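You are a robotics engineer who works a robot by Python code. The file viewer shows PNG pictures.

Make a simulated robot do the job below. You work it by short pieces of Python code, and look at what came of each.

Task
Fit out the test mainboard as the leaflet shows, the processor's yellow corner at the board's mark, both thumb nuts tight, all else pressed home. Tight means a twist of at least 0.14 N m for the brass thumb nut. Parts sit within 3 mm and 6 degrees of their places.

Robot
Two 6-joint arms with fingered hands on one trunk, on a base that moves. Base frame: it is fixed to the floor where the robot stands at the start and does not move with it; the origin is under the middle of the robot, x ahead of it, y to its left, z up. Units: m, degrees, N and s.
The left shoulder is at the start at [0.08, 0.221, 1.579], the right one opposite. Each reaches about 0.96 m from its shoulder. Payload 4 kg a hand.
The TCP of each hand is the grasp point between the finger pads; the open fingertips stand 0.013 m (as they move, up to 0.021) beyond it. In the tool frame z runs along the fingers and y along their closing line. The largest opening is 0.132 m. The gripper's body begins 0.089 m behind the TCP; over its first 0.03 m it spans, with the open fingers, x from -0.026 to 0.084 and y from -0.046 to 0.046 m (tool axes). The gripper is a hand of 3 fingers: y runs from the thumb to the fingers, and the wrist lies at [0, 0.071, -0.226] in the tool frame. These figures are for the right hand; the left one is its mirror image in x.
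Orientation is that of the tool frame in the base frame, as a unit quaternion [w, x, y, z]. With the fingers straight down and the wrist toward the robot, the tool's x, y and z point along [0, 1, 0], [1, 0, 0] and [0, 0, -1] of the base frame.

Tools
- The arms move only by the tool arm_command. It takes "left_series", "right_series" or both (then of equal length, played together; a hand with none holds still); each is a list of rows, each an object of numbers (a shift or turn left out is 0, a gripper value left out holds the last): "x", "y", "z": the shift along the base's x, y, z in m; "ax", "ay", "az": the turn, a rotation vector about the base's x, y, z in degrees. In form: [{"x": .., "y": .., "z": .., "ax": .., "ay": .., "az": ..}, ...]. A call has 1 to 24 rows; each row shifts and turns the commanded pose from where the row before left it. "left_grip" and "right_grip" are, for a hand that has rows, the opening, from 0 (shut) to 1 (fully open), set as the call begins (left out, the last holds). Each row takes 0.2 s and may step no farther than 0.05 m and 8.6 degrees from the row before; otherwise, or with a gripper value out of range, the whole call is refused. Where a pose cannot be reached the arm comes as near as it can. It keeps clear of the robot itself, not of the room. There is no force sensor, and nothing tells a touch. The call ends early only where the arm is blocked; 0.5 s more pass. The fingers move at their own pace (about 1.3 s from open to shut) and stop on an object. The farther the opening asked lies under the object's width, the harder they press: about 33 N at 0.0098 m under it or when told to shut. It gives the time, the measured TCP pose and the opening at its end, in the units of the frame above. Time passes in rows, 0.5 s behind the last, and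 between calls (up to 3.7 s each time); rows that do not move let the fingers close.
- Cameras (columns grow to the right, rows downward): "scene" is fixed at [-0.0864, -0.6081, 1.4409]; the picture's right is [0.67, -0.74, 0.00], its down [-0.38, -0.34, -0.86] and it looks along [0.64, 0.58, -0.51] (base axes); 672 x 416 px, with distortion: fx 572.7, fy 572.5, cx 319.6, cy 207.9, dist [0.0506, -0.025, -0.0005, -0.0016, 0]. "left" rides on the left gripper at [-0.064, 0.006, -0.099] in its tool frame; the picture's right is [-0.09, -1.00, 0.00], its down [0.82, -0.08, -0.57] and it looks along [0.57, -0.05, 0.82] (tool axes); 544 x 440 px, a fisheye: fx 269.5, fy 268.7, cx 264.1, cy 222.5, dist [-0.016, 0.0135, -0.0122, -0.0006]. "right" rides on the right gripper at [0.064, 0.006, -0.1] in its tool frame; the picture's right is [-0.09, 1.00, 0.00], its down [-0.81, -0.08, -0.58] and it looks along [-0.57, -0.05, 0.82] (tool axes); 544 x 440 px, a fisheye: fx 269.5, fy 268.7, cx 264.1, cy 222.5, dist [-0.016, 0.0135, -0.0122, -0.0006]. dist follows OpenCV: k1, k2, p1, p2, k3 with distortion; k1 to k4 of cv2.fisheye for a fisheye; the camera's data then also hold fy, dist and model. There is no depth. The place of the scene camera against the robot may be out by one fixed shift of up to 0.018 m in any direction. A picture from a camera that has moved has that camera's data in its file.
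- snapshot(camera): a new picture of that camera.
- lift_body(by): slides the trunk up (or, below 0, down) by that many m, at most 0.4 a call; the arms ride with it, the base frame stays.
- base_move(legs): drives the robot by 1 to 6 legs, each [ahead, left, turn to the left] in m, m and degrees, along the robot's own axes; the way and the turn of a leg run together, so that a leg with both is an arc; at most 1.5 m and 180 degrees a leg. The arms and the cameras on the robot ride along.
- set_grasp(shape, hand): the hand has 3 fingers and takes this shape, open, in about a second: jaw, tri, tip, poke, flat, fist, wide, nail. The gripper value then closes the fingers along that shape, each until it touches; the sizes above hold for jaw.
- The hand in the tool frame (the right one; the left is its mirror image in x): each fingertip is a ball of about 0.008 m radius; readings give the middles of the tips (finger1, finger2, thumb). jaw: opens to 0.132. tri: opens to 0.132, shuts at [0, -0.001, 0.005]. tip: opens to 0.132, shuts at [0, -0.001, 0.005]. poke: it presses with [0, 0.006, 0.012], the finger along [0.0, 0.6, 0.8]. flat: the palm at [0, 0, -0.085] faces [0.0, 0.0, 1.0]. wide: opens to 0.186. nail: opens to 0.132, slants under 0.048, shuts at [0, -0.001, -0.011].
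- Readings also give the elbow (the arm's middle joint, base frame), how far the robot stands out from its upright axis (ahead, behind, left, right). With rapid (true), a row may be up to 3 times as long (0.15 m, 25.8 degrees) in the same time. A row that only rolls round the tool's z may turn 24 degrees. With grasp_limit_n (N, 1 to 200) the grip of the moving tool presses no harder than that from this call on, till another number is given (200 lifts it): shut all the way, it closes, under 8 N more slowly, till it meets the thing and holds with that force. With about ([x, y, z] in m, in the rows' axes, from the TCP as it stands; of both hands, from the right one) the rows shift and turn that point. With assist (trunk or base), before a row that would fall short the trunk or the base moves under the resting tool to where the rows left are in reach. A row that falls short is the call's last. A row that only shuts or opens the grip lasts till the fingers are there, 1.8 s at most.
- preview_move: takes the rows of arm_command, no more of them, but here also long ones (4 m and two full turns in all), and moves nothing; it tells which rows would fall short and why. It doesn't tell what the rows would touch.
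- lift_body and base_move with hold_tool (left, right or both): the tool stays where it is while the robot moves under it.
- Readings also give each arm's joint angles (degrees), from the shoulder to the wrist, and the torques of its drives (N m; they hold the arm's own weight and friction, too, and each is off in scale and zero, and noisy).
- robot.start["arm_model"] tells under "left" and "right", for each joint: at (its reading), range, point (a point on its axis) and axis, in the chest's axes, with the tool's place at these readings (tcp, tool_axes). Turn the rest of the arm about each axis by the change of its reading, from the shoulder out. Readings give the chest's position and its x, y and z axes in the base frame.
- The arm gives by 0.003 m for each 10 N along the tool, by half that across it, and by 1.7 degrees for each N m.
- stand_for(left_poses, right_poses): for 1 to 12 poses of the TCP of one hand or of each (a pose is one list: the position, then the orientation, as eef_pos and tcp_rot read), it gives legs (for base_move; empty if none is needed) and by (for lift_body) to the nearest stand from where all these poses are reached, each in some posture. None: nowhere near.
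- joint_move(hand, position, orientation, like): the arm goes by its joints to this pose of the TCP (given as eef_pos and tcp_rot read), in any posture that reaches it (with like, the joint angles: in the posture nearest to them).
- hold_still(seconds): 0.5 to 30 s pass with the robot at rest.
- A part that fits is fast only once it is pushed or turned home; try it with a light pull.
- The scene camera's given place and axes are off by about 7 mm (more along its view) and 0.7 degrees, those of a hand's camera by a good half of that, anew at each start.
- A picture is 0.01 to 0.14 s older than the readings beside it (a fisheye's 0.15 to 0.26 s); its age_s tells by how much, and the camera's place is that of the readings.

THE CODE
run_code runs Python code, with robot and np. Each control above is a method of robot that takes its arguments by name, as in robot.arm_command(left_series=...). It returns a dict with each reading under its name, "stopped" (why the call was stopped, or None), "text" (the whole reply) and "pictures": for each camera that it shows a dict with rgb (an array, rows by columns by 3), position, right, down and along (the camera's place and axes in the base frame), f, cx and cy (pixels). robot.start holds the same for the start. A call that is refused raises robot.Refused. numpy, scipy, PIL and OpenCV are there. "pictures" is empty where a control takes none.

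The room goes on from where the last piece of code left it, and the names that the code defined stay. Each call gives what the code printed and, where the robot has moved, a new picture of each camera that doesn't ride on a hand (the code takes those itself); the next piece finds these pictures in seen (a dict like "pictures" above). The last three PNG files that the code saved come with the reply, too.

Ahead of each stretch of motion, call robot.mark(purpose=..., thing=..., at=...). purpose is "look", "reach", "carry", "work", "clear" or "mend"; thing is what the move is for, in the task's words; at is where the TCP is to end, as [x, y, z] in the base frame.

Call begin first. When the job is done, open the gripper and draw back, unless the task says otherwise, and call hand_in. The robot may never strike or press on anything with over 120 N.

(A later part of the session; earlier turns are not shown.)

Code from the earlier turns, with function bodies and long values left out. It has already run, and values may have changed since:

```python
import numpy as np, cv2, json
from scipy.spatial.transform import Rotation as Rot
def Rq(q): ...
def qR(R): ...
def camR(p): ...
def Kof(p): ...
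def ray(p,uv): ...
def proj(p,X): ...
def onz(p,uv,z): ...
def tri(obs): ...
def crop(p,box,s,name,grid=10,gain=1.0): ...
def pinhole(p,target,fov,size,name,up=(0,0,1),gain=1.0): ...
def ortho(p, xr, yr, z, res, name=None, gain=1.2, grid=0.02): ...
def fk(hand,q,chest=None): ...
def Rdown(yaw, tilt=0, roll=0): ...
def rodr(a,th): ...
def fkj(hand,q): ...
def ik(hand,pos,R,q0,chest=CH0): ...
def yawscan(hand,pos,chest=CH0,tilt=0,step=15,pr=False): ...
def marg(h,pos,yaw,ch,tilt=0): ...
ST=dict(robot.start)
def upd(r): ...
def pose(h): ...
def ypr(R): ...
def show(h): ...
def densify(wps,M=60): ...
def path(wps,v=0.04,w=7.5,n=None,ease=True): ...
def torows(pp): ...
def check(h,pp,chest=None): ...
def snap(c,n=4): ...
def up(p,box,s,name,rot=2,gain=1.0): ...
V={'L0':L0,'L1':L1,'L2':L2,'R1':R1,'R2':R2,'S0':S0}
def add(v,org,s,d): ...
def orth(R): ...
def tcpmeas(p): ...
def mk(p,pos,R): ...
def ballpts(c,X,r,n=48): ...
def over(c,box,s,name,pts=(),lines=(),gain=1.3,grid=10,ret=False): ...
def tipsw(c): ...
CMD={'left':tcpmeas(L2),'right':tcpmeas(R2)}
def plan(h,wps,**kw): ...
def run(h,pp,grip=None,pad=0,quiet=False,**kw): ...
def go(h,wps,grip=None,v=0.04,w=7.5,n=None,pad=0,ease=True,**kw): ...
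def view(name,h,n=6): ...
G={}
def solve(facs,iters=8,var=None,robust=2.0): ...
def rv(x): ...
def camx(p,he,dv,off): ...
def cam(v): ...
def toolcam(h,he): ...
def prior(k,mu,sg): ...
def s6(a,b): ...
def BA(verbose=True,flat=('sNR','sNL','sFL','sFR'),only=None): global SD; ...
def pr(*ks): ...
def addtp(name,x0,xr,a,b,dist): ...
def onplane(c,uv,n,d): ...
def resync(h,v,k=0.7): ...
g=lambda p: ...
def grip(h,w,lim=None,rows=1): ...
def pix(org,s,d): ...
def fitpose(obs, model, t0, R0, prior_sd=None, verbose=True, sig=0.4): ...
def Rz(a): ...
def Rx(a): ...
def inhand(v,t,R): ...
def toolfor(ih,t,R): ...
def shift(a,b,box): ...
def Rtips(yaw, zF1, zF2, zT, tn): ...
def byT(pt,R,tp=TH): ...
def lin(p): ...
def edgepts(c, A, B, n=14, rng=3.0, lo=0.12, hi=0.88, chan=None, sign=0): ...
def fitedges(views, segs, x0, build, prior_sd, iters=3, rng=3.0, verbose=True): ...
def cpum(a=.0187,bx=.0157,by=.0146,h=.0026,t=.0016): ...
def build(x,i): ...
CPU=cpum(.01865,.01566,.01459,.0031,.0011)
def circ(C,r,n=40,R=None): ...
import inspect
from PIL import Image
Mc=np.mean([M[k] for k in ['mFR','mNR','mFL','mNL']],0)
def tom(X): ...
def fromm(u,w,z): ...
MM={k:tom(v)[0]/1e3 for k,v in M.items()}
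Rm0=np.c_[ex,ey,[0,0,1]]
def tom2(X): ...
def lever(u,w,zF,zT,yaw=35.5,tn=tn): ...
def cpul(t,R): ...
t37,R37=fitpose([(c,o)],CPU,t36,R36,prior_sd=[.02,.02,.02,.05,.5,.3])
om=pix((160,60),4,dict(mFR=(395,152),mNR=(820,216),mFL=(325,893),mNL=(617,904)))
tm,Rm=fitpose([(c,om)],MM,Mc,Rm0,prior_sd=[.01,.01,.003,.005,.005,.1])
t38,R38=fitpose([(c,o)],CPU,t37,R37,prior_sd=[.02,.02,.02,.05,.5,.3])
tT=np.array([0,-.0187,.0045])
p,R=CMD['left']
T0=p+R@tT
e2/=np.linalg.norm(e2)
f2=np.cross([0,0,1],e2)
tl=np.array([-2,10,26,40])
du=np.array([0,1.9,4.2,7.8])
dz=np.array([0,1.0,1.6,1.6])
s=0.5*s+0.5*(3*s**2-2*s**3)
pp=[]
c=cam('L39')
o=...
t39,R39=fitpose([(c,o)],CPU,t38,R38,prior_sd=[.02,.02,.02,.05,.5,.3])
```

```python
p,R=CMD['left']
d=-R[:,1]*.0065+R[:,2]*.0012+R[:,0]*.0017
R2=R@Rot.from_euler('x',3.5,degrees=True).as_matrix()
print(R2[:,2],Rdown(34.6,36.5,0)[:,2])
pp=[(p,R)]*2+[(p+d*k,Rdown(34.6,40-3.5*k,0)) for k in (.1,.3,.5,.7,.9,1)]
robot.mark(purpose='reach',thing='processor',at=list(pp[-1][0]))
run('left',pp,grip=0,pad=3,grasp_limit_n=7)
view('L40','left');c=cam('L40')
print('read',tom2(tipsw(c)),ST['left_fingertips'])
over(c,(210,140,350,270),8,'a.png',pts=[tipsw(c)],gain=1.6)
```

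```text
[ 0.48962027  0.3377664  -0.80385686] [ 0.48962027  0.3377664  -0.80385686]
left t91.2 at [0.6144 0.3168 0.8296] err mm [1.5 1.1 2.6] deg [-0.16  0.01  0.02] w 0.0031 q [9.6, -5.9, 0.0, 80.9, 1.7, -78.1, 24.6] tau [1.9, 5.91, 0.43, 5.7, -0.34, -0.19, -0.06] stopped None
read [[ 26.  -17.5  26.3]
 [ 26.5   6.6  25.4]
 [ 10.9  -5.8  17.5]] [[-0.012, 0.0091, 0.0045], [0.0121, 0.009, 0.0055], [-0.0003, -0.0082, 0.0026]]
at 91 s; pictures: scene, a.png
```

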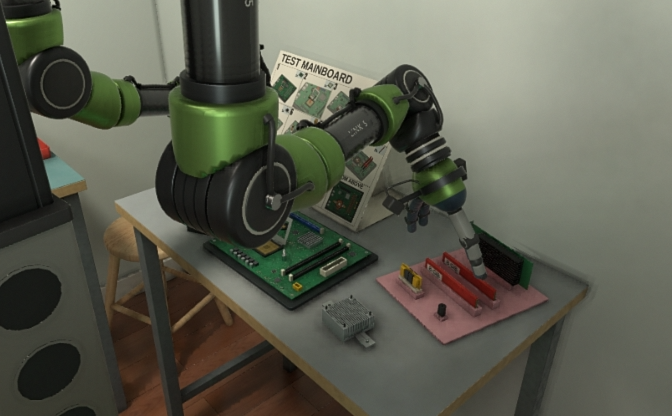

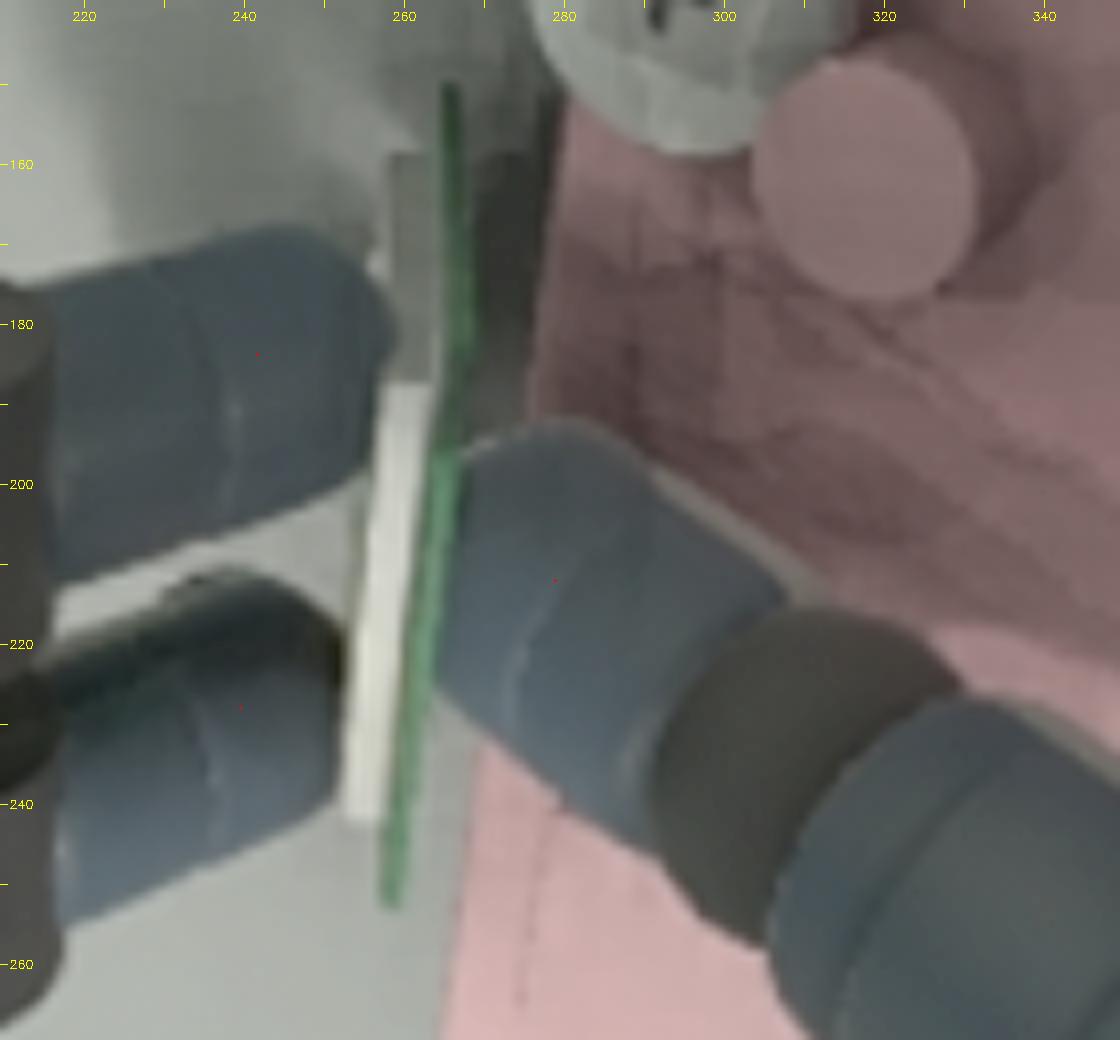

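```python
o=pix((210,140),8,dict(FR=(441,82),FRb=(457,82),lidFR=(388,153),lidNR=(382,382),lidNRb=(431,384),lidNL=(343,822),NL=(381,908),NLb=(403,908)))
t40,R40=fitpose([(c,o)],CPU,t39,R39,prior_sd=[.02,.02,.02,.1,.5,.3])
print('cpu',tom2(t40),'corners',tom2([t40+R40@CPU[k] for k in ['FRb','FLb','NRb','NLb']]))
print('in cpu frame',((np.array(tipsw(c))-t40)@R40*1e3).round(1))
tt,Rt=c['tcp'];hp=Rt.T@(t40-tt);hR=Rt.T@R40;print(hp,hR.round(3))
print({k:np.round(v,4) for k,v in G.items() if not k.startswith('dv_')})
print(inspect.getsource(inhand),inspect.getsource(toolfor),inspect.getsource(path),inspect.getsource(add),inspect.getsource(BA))
print(list(V.keys()))
```

```text
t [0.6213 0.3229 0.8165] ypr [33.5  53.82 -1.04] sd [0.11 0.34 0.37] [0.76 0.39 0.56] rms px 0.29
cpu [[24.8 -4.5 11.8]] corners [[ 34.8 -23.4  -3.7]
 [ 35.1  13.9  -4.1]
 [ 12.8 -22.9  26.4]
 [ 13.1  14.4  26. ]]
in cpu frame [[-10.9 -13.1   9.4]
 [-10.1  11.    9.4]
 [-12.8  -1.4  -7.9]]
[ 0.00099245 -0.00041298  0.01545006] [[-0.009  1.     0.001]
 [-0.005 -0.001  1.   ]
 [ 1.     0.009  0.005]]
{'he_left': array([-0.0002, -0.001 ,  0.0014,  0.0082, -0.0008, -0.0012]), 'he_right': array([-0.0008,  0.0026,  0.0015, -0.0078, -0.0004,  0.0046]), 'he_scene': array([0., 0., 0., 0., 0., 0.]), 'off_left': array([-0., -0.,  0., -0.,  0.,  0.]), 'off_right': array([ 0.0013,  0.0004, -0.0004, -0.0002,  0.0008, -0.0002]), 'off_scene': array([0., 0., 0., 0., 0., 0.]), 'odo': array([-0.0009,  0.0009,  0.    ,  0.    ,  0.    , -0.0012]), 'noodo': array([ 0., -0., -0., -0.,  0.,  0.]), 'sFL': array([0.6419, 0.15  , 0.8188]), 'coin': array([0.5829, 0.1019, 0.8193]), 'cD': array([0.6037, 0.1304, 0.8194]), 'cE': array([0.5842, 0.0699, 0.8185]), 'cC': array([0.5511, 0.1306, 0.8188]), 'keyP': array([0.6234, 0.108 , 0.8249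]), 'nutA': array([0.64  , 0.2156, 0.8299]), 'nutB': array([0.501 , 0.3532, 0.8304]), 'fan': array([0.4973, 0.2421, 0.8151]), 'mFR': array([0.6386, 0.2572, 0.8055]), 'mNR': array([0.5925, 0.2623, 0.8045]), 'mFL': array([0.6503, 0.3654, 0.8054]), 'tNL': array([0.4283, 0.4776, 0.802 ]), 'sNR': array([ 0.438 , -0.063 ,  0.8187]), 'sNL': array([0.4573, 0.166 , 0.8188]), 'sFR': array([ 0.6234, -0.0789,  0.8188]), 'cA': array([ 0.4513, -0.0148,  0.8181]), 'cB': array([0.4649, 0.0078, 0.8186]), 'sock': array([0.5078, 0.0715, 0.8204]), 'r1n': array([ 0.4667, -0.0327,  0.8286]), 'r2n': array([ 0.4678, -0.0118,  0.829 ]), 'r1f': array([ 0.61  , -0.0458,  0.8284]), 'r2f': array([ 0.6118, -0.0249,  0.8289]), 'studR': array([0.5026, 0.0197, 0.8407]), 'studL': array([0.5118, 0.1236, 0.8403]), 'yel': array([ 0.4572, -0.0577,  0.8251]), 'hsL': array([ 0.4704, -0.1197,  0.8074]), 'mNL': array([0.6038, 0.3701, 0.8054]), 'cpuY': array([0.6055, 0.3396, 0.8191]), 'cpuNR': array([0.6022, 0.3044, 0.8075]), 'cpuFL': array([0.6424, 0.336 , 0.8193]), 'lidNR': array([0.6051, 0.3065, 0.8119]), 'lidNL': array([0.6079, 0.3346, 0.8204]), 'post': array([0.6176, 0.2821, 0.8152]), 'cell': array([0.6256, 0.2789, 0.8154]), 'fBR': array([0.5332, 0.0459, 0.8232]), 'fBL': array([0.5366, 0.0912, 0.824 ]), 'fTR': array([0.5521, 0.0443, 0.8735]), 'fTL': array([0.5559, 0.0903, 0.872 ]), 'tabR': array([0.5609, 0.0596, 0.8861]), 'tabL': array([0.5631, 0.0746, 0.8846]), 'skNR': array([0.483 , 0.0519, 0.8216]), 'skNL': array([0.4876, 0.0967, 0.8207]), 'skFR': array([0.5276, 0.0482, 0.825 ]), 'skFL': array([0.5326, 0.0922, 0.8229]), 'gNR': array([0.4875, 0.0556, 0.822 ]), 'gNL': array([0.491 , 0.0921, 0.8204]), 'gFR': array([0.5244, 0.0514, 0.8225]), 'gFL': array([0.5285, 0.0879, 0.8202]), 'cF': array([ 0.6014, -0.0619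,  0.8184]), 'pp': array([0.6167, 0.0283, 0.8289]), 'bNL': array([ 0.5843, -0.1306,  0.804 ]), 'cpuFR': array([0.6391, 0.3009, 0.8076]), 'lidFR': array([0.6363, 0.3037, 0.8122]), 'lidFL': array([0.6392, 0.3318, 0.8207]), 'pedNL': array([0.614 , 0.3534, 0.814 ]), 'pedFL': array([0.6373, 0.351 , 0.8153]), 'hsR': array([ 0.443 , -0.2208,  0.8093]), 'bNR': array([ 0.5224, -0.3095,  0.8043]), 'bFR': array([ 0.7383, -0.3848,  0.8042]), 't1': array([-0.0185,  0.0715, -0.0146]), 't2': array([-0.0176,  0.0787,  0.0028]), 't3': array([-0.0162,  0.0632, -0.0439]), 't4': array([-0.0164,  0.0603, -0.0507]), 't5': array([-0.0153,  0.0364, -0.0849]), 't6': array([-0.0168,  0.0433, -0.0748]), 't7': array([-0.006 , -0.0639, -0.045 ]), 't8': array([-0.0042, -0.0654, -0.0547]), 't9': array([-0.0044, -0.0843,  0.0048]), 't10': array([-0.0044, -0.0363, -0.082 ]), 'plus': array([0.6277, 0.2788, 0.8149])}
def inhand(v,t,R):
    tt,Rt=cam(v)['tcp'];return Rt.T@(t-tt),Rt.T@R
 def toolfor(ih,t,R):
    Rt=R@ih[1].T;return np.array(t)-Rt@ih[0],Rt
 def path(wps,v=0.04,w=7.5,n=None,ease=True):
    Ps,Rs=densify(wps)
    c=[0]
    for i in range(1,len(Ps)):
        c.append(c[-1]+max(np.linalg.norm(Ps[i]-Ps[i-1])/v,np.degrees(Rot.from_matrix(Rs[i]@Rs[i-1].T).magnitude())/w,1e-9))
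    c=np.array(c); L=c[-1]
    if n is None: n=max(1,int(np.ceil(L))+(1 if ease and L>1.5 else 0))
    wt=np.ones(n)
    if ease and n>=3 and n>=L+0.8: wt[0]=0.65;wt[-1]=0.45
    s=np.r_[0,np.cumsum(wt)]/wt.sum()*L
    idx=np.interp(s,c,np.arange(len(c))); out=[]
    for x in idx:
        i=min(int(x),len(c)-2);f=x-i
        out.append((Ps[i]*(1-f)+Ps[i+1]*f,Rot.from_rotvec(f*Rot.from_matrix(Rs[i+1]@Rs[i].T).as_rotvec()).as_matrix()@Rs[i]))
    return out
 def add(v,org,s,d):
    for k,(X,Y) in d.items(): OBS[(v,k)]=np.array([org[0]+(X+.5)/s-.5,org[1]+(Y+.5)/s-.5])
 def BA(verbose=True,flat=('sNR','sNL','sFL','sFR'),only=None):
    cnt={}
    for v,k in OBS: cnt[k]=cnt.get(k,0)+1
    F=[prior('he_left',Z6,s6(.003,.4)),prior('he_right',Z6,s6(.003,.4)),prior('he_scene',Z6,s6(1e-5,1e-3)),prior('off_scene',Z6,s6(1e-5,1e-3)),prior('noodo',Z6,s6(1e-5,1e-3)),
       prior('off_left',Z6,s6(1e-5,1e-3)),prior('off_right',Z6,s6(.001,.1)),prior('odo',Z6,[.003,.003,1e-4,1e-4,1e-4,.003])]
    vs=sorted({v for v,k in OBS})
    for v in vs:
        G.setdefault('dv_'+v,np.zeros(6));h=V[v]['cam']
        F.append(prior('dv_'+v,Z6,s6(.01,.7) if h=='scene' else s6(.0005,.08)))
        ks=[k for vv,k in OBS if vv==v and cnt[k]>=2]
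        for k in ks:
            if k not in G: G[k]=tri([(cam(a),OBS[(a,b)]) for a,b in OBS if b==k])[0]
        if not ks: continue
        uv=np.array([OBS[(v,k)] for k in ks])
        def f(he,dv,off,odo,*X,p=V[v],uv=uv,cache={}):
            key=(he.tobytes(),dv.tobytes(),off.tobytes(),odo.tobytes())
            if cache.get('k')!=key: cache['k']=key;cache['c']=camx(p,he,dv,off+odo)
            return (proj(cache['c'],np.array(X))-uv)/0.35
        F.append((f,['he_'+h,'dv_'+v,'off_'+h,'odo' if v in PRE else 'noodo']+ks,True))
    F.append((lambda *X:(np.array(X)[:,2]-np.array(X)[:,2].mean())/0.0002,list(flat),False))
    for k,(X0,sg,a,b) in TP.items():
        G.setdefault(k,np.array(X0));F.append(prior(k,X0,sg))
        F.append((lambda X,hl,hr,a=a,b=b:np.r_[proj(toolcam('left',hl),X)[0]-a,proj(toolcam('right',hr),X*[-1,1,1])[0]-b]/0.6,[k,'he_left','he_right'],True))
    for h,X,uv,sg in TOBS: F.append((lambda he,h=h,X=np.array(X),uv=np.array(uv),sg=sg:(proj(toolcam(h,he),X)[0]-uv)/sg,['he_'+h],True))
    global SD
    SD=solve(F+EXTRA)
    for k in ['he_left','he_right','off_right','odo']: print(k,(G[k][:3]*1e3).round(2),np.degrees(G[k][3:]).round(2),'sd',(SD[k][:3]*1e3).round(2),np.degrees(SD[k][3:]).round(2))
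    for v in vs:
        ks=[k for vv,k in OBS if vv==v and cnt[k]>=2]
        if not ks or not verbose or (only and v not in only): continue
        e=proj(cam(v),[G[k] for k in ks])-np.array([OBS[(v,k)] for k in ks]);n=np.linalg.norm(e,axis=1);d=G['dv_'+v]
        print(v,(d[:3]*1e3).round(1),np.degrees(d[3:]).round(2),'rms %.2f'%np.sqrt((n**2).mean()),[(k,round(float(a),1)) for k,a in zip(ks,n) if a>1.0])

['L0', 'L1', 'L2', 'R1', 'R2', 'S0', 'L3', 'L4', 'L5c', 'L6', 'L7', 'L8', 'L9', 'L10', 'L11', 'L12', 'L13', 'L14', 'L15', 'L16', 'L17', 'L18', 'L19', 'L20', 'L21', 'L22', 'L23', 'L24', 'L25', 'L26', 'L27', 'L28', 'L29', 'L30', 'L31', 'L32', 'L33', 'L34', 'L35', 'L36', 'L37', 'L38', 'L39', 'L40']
at 91 s; pictures: none, as the robot has not moved
```

```python
BY=-4.56
bx=np.array([np.cos(np.radians(BY)),np.sin(np.radians(BY)),0]);by=np.cross([0,0,1],bx);ez=np.array([0,0,1.])
SC=np.array([0.5078,0.0717,0.8210])
foot=np.array([.01865,0,-.0011])
def cpu_tool(fpt,th,yaw=BY):
    Rc=Rz(yaw)@rv([0,np.radians(th),0]);return toolfor((hp,hR),np.array(fpt)-Rc@foot,Rc)
print(Rz(10).round(3))
p,R=CMD['left']
hov=cpu_tool(SC+bx*.016+ez*.014,48)
wps=[(p+[-.002,-.001,.025],R),cpu_tool([0.585,0.25,0.858],52,20),cpu_tool([0.525,0.15,0.862],49,0),cpu_tool(SC+bx*.012+by*.015+ez*.032,48),hov]
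pp=plan('left',wps,v=0.035)
print(len(pp),check('left',pp),robot.preview_move(left_series=torows(pp))['text'])
print(np.array([p+R@(hp+hR@foot) for p,R in pp]).round(3))
```

```text
[[ 0.985 -0.174  0.   ]
 [ 0.174  0.985  0.   ]
 [ 0.     0.     1.   ]]
12 ([36, 33, 31, 30, 29, 31, 33, 34, 36, 36, 38, 39], array([-40., -21.,   0.,  98.,  -2., -76.,  37.])) every row is in reach
left fingertips at the last pose, as now bent (base frame): [[0.511, 0.059, 0.864], [0.513, 0.083, 0.864], [0.498, 0.072, 0.854]]
[[0.628 0.327 0.799]
 [0.626 0.326 0.819]
 [0.614 0.304 0.834]
 [0.6   0.278 0.845]
 [0.586 0.252 0.857]
 [0.57  0.224 0.859]
 [0.553 0.196 0.86 ]
 [0.536 0.169 0.861]
 [0.524 0.139 0.861]
 [0.522 0.108 0.856]
 [0.522 0.079 0.846]
 [0.524 0.07  0.835]]
at 91 s; pictures: scene
```

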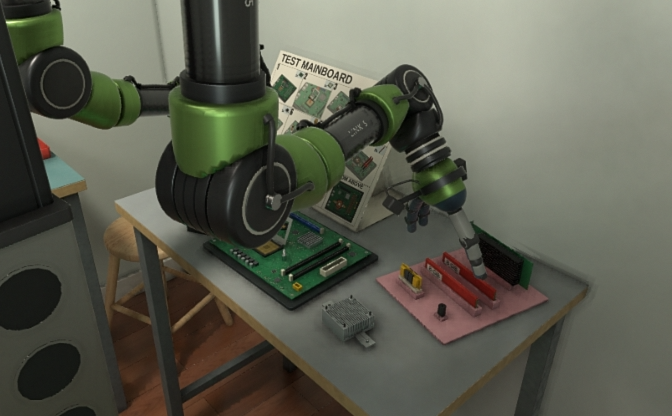

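```python
robot.mark(purpose='carry',thing='processor',at=list(hov[0]))
pp=plan('left',wps,n=14)
run('left',pp,pad=1)
view('L41','left');c=cam('L41')
print(ST['left_fingertips'])
tt,Rt=c['tcp']
def sq(cen,a,b=None,z=None,yaw=BY):
    b=a if b is None else b;R=Rz(yaw);cen=np.array(cen,float).copy()
    if z is not None: cen[2]=z
    return [cen+R@[sx*a,sy*b,0] for sx,sy in((1,1),(1,-1),(-1,-1),(-1,1),(1,1))]
over(c,(210,90,400,290),5,'a.png',lines=cpul(tt+Rt@hp,Rt@hR)+[sq(SC,.0187),sq(SC,.0225,z=.8235)],gain=1.6)
crop(c,(210,90,400,290),5,'b.png',gain=1.6)
Image.fromarray(V['L41']['rgb']).resize((1088,880),Image.LANCZOS).save('c.png')
```

```text
left t94.5 at [0.5025 0.0707 0.8616] err mm [ 0.5 -0.3  0.3] deg [-0.19 -0.09  0.26] w 0.0026 q [-40.1, -21.4, 0.0, 98.2, -1.6, -75.0, 36.6] tau [1.84, 2.54, -0.04, 6.64, -0.19, 0.24, -0.13] stopped None
[[-0.012, 0.0091, 0.0045], [0.0121, 0.009, 0.0055], [-0.0003, -0.0077, 0.004]]
at 95 s; pictures: scene, a.png, b.png, c.png
```

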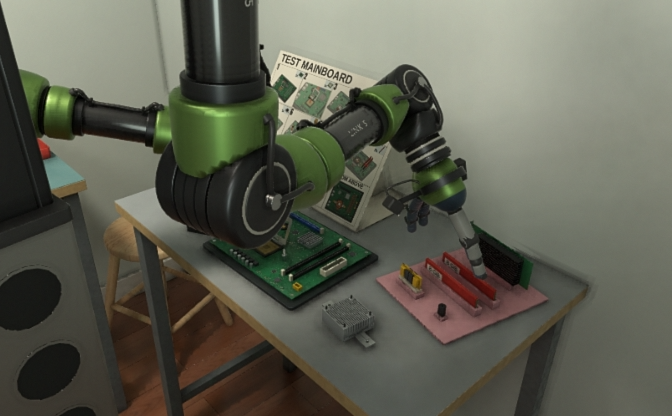

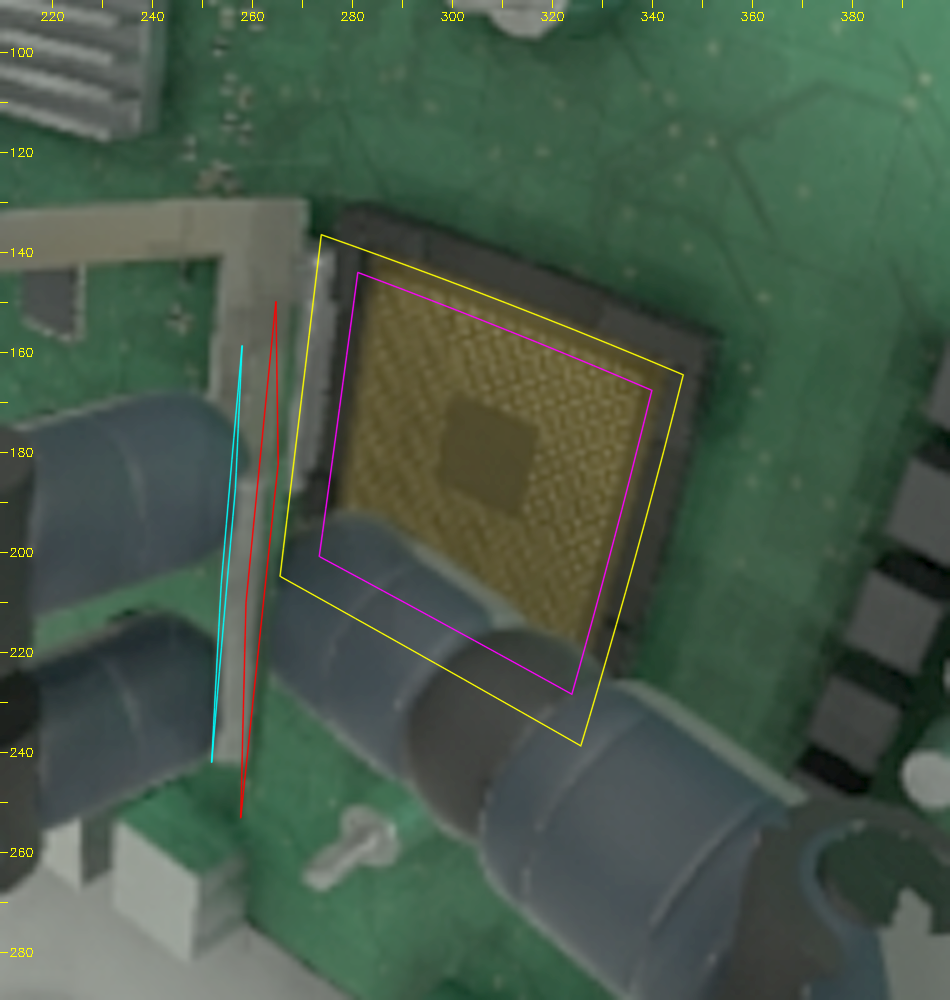

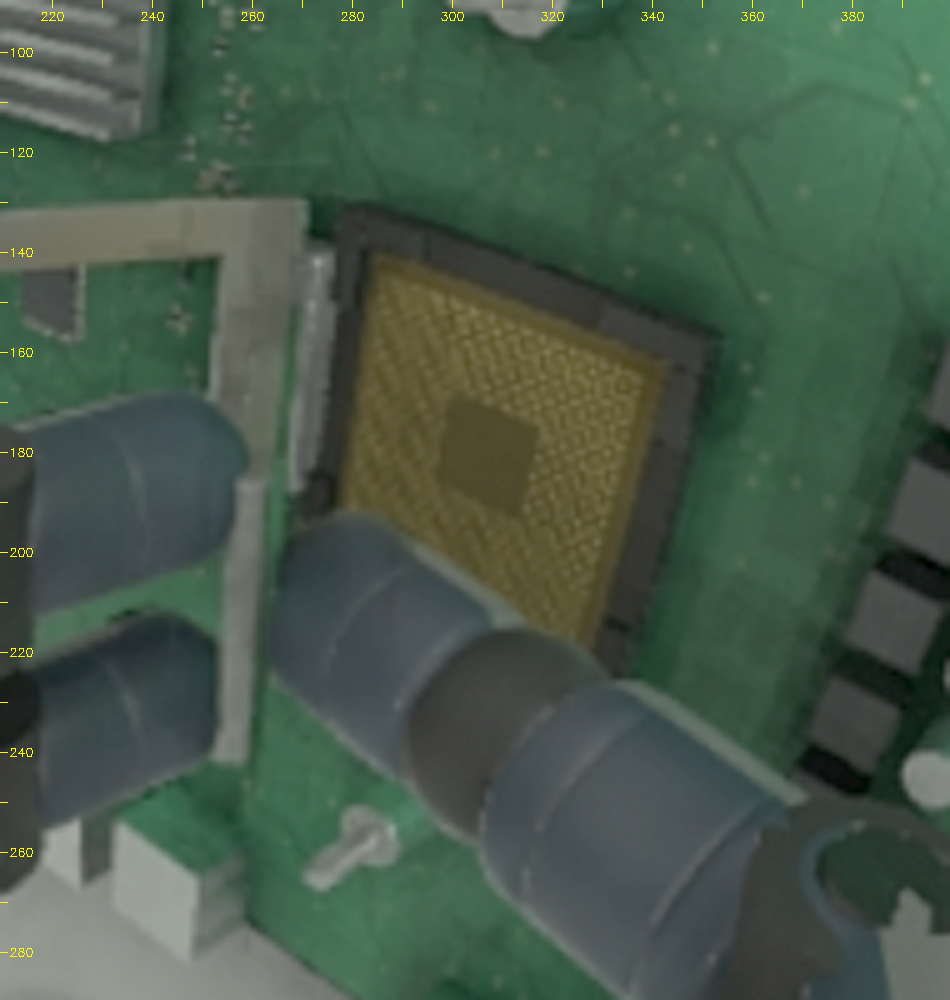

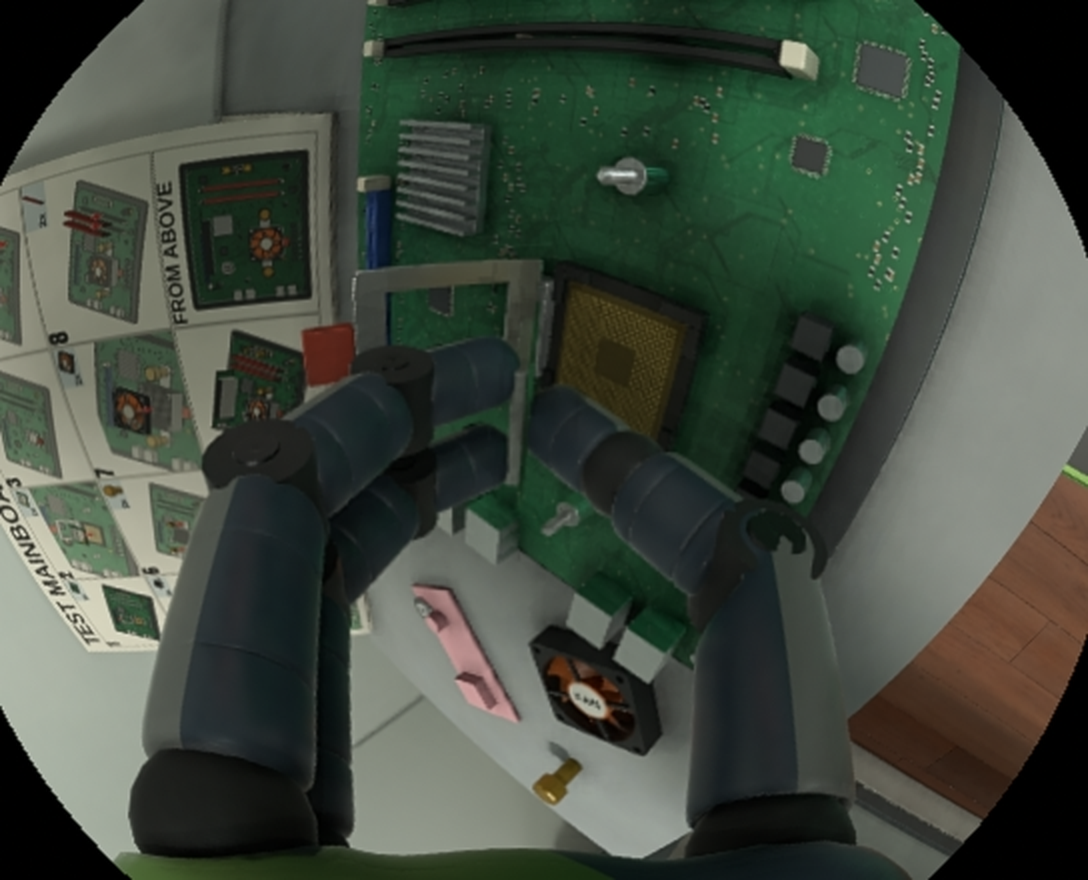

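```python
ks=['studR','studL','r2n','r2f','cA','cB','sock','fBR','fTR','tabR','nutB','fan','pp','gFR','gNR','skFR','skNR']
print({k:proj(c,G[k])[0].round(1).tolist() for k in ks})
over(c,(170,0,480,130),4,'a.png',pts=[[G[k] for k in ks]],gain=1.6)
over(c,(255,120,365,240),9,'b.png',pts=[[G[k] for k in ks]],gain=2.0)
over(c,(230,230,370,410),6,'c.png',pts=[[G[k] for k in ks]],gain=1.6)
```

```text
{'studR': [298.0, 92.7], 'studL': [269.8, 269.8], 'r2n': [393.8, 32.5], 'r2f': [182.2, 26.1], 'cA': [438.6, 39.2], 'cB': [402.4, 82.2], 'sock': [303.6, 185.2], 'fBR': [267.8, 132.1], 'fTR': [171.4, 140.2], 'tabR': [145.3, 171.8], 'nutB': [271.3, 398.5], 'fan': [291.6, 352.5], 'pp': [179.1, 94.7], 'gFR': [280.3, 144.3], 'gNR': [339.0, 170.0], 'skFR': [273.0, 138.4], 'skNR': [348.6, 165.6]}
at 95 s; pictures: a.png, b.png, c.png
```

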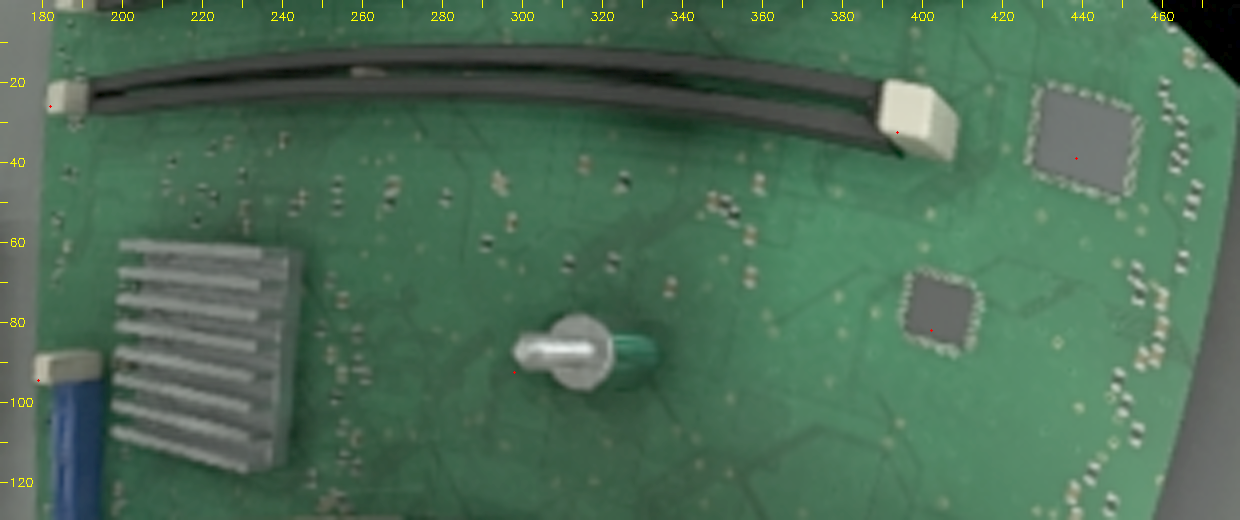

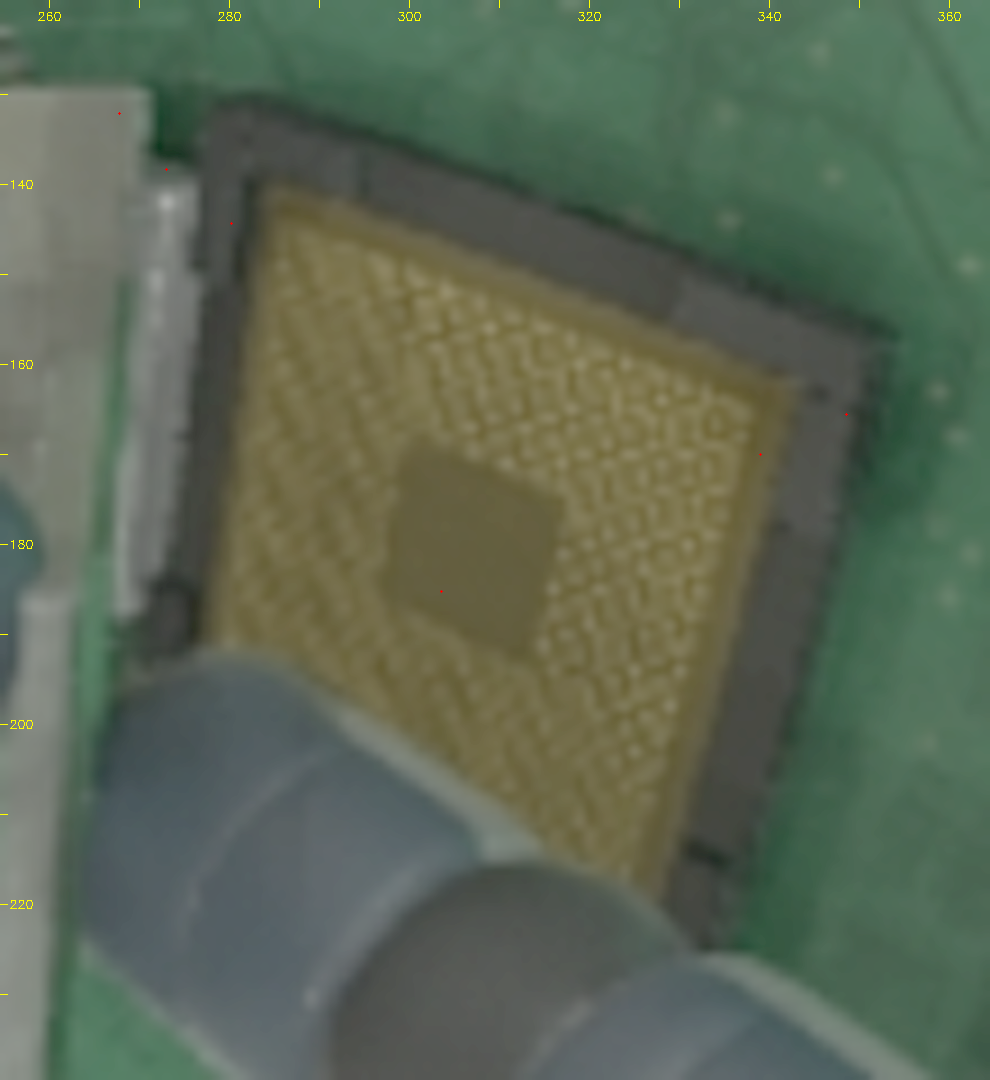

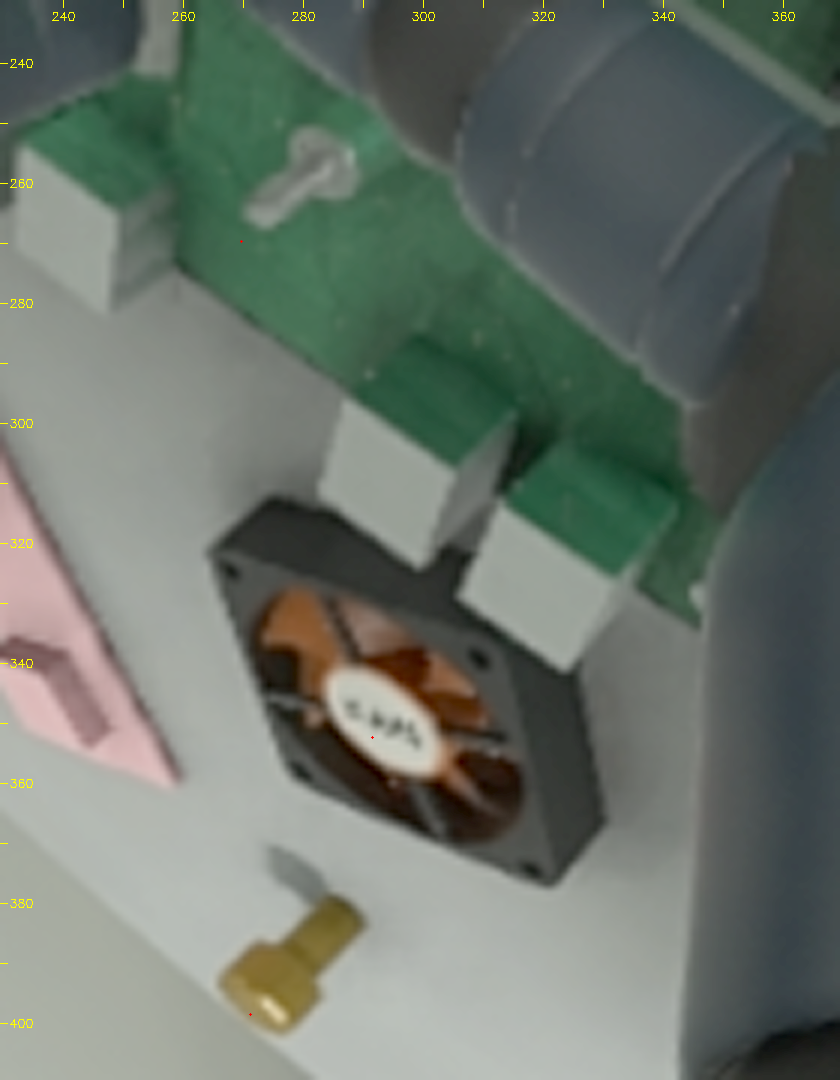

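```python
view('L42','left');c2=cam('L42')
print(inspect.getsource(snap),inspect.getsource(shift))
print(shift(V['L41'],V['L42'],(280,60,420,200)))
print(c['tcp'][0],c2['tcp'][0],CMD['left'][0])
print({k:proj(c2,G[k])[0].round(1).tolist() for k in ks})
over(c2,(255,120,365,240),9,'b.png',pts=[[G[k] for k in ks]],gain=2.0)
```

```text
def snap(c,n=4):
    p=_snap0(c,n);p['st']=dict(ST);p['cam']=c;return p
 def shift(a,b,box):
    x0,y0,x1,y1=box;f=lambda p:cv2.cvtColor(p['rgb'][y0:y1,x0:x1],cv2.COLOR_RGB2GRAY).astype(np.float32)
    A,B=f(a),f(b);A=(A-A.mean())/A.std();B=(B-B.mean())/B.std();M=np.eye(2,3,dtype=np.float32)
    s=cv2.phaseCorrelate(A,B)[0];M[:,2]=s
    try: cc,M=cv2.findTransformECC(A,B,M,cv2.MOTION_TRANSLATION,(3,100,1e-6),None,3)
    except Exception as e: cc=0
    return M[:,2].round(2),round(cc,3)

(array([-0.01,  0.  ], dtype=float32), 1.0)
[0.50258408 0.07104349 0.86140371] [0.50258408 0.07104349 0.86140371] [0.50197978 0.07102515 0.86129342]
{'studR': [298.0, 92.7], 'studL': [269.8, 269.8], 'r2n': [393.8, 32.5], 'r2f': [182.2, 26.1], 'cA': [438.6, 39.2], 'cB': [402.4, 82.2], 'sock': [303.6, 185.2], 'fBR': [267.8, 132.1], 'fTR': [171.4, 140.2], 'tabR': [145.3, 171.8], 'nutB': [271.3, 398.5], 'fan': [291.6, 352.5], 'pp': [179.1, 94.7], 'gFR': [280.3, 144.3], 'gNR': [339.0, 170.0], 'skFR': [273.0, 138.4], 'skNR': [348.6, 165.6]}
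at 95 s; pictures: b.png
```

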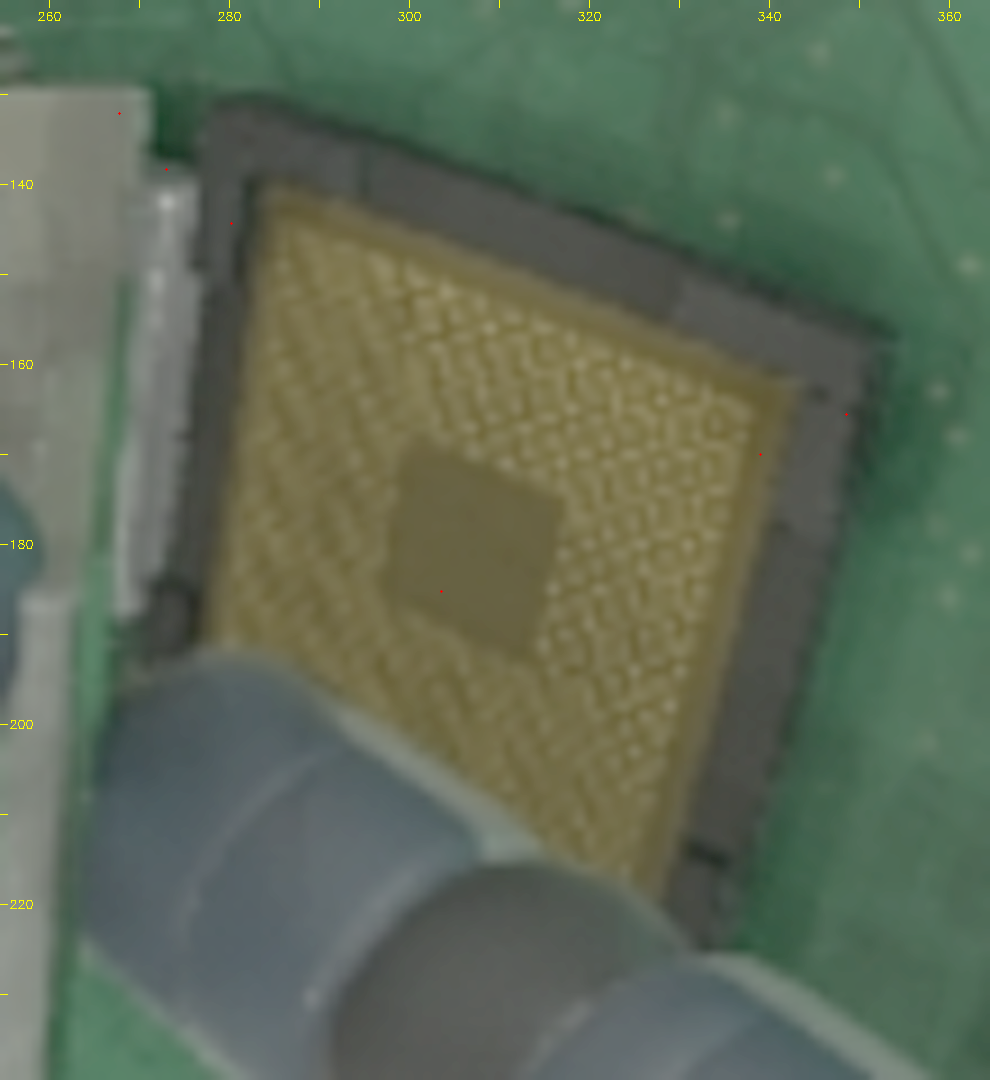

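```python
o={}
o.update(pix((170,0),4,dict(studR=(526,352),r2n=(902,106),r2f=(57,97),cA=(1085,140),cB=(942,312))))
o.update(pix((255,120),9,dict(sock=(471,549),gFR=(262,180),gNR=(800,382))))
o.update(pix((230,230),6,dict(studL=(260,215),fan=(385,720),nutB=(258,1003))))
def resect(c,o,pts=None,sd=(.004,.5)):
    # true tool pose in the map's frame, from known points
    pts=pts or G;tt,Rt=c['tcp']
    mod={k:np.array(pts[k])-tt for k in o}
    t,R=fitpose([(c,o)],mod,tt,np.eye(3),prior_sd=[sd[0]]*3+[np.radians(sd[1])]*3)
    e={k:(proj(c,t+R@mod[k])[0]-o[k]).round(1).tolist() for k in o};print('world seen shifted by mm',((t-tt)*1e3).round(2),e)
    return (lambda X:t+(np.array(X)-tt)@R.T),R
W42,RW=resect(c2,o)
print(W42(SC),W42(SC)-SC)
print('sock on z',[onz(c2,o['sock'],z).round(4) for z in (.819,.8204,.822)])
for k,v in pix((255,120),9,dict(gFR=(262,180),gNR=(800,382),gN=(655,905),gF=(200,640),oFR=(212,105),oNR=(868,335),oN=(712,948))).items(): print(k,[(((onz(c2,v,z)[0]-W42(SC))@np.c_[bx,by])*1e3).round(1) for z in (.8204,.822,.8235)])
```

```text
t [0.5021 0.0686 0.8596] ypr [ 0.02  0.   -0.25] sd [0.2  0.15 0.27] [0.12 0.26 0.08] rms px 0.75
world seen shifted by mm [-0.51 -2.42 -1.79] {'studR': [0.4, -0.4], 'r2n': [1.2, 1.6], 'r2f': [0.4, -0.9], 'cA': [-0.5, 0.0], 'cB': [-0.1, -0.7], 'sock': [-0.2, -0.1], 'gFR': [-0.5, 0.0], 'gNR': [-1.2, 2.6], 'studL': [-0.1, 0.3], 'fan': [0.3, 0.3], 'nutB': [0.8, -0.1]}
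[0.50728359 0.06910803 0.81920587] [-0.00051641 -0.00259197 -0.00179413]
sock on z [array([[0.5069, 0.0687, 0.819 ]]), array([[0.506 , 0.068 , 0.8204]]), array([[0.5051, 0.0673, 0.822 ]])]
gFR [array([ 18.1, -18.9]), array([ 16.9, -19.5]), array([ 15.8, -20.1])]
gNR [array([-19.3, -19.3]), array([-19.9, -19.9]), array([-20.5, -20.5])]
gN [array([-18.8,  15.7]), array([-19.5,  14.6]), array([-20.1,  13.6])]
gF [array([17.9, 13.8]), array([16.8, 12.7]), array([15.7, 11.7])]
oFR [array([ 22.6, -22.6]), array([ 21.4, -23.1]), array([ 20.3, -23.7])]
oNR [array([-22.5, -23.4]), array([-23.1, -23.9]), array([-23.6, -24.4])]
oN [array([-23.2,  16.5]), array([-23.8,  15.4]), array([-24.4,  14.4])]
at 95 s; pictures: none, as the robot has not moved
```

```python
SC1=W42(G['sock'])+by*-.0002
dcmd=CMD['left'][0]-c2['tcp'][0]
print(SC1,dcmd)
tg=cpu_tool(SC1+dcmd+bx*.0172+ez*.0035,47)
robot.mark(purpose='carry',thing='processor',at=list(tg[0]))
go('left',[tg],n=3,pad=2)
view('L43','left');c=cam('L43');tt,Rt=c['tcp']
over(c,(240,125,360,260),8,'a.png',lines=cpul(tt+Rt@hp,Rt@hR)+[sq(SC1,.019),sq(SC1,.023,z=SC1[2]+.002)],gain=1.9)
crop(c,(240,125,360,260),8,'b.png',gain=1.9)
```

```text
[0.5072434  0.06867641 0.81863767] [-6.04303069e-04 -1.83393611e-05 -1.10287060e-04]
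left t95.7 at [0.5013 0.0683 0.8492] err mm [-0.3  0.4  1.3] deg [-0.19 -0.12 -0.11] w 0.0026 q [-41.4, -20.9, 0.0, 95.1, -2.4, -71.7, 37.8] tau [0.88, 2.56, 0.27, 5.92, -0.18, 0.36, -0.22] stopped None
at 96 s; pictures: scene, a.png, b.png
```

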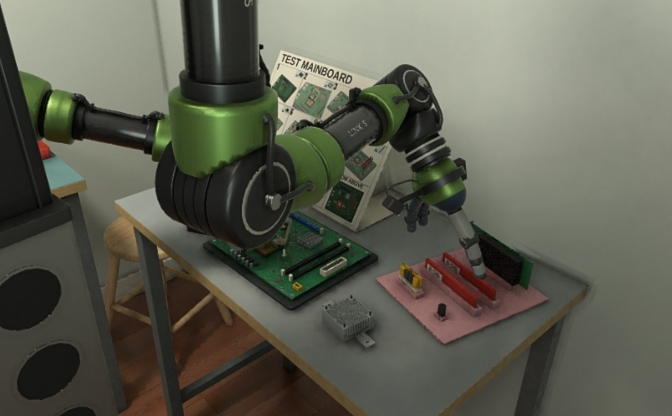

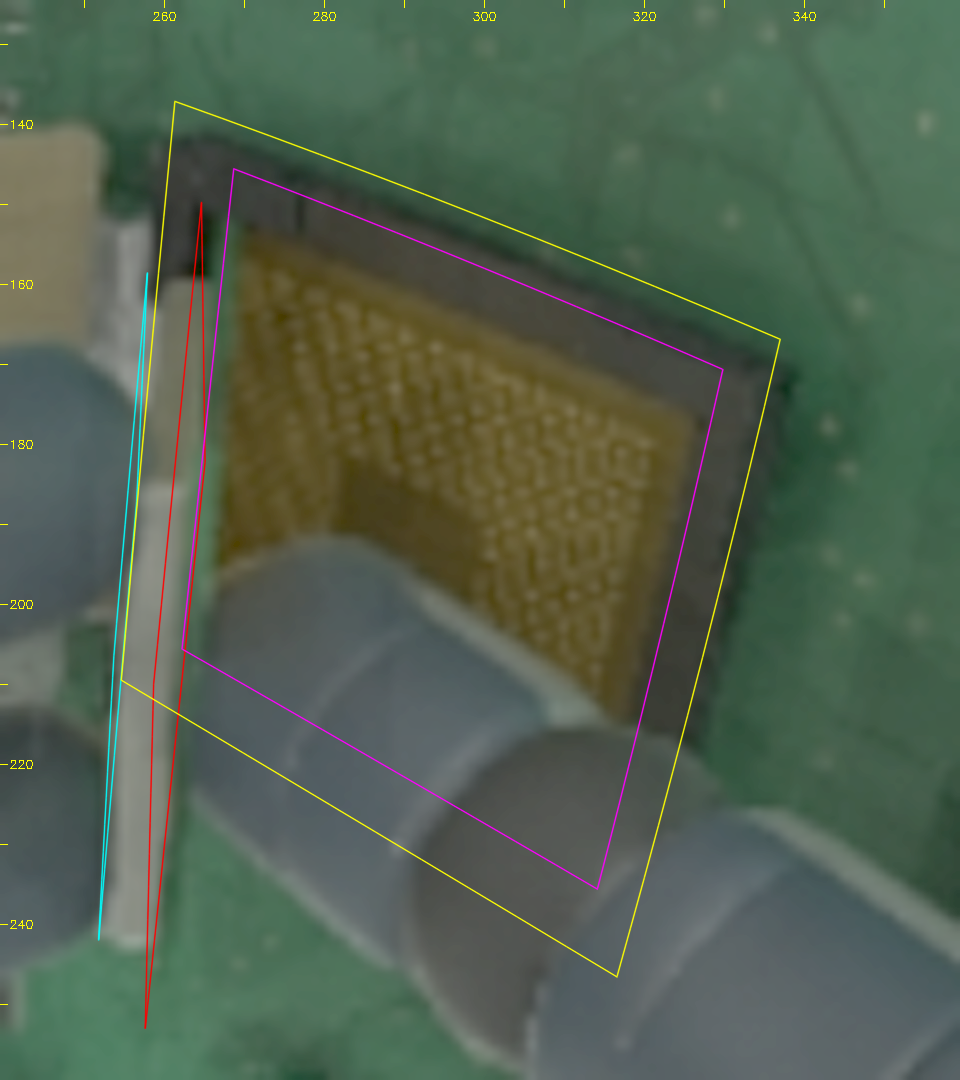

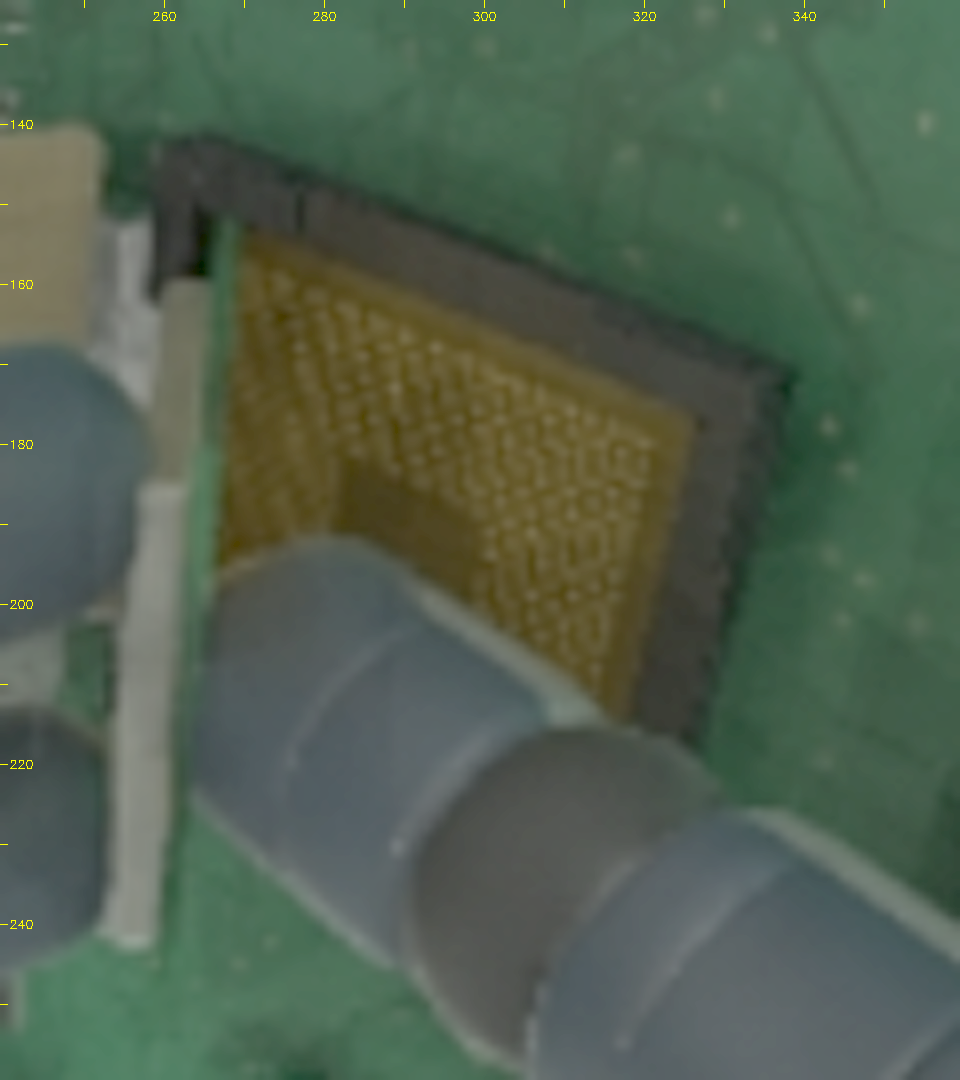

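```python
print(V['L43'].get('age_s'),V['L41'].get('age_s'),V['L42'].get('age_s'),[k for k in V['L43']])
over(c,(130,0,460,130),4,'a.png',pts=[[G[k] for k in ks]],gain=1.6)
over(c,(210,230,370,420),6,'c.png',pts=[[G[k] for k in ks]],gain=1.6)
crop(c,(245,135,295,205),16,'b.png',gain=2.2)
```

```text
0.216 0.22 0.22 ['position', 'right', 'down', 'along', 'f', 'cx', 'cy', 'fy', 'dist', 'model', 'age_s', 'rgb', 'diff', 'st', 'cam', 'cmd', 'tm']
at 96 s; pictures: a.png, c.png, b.png
```

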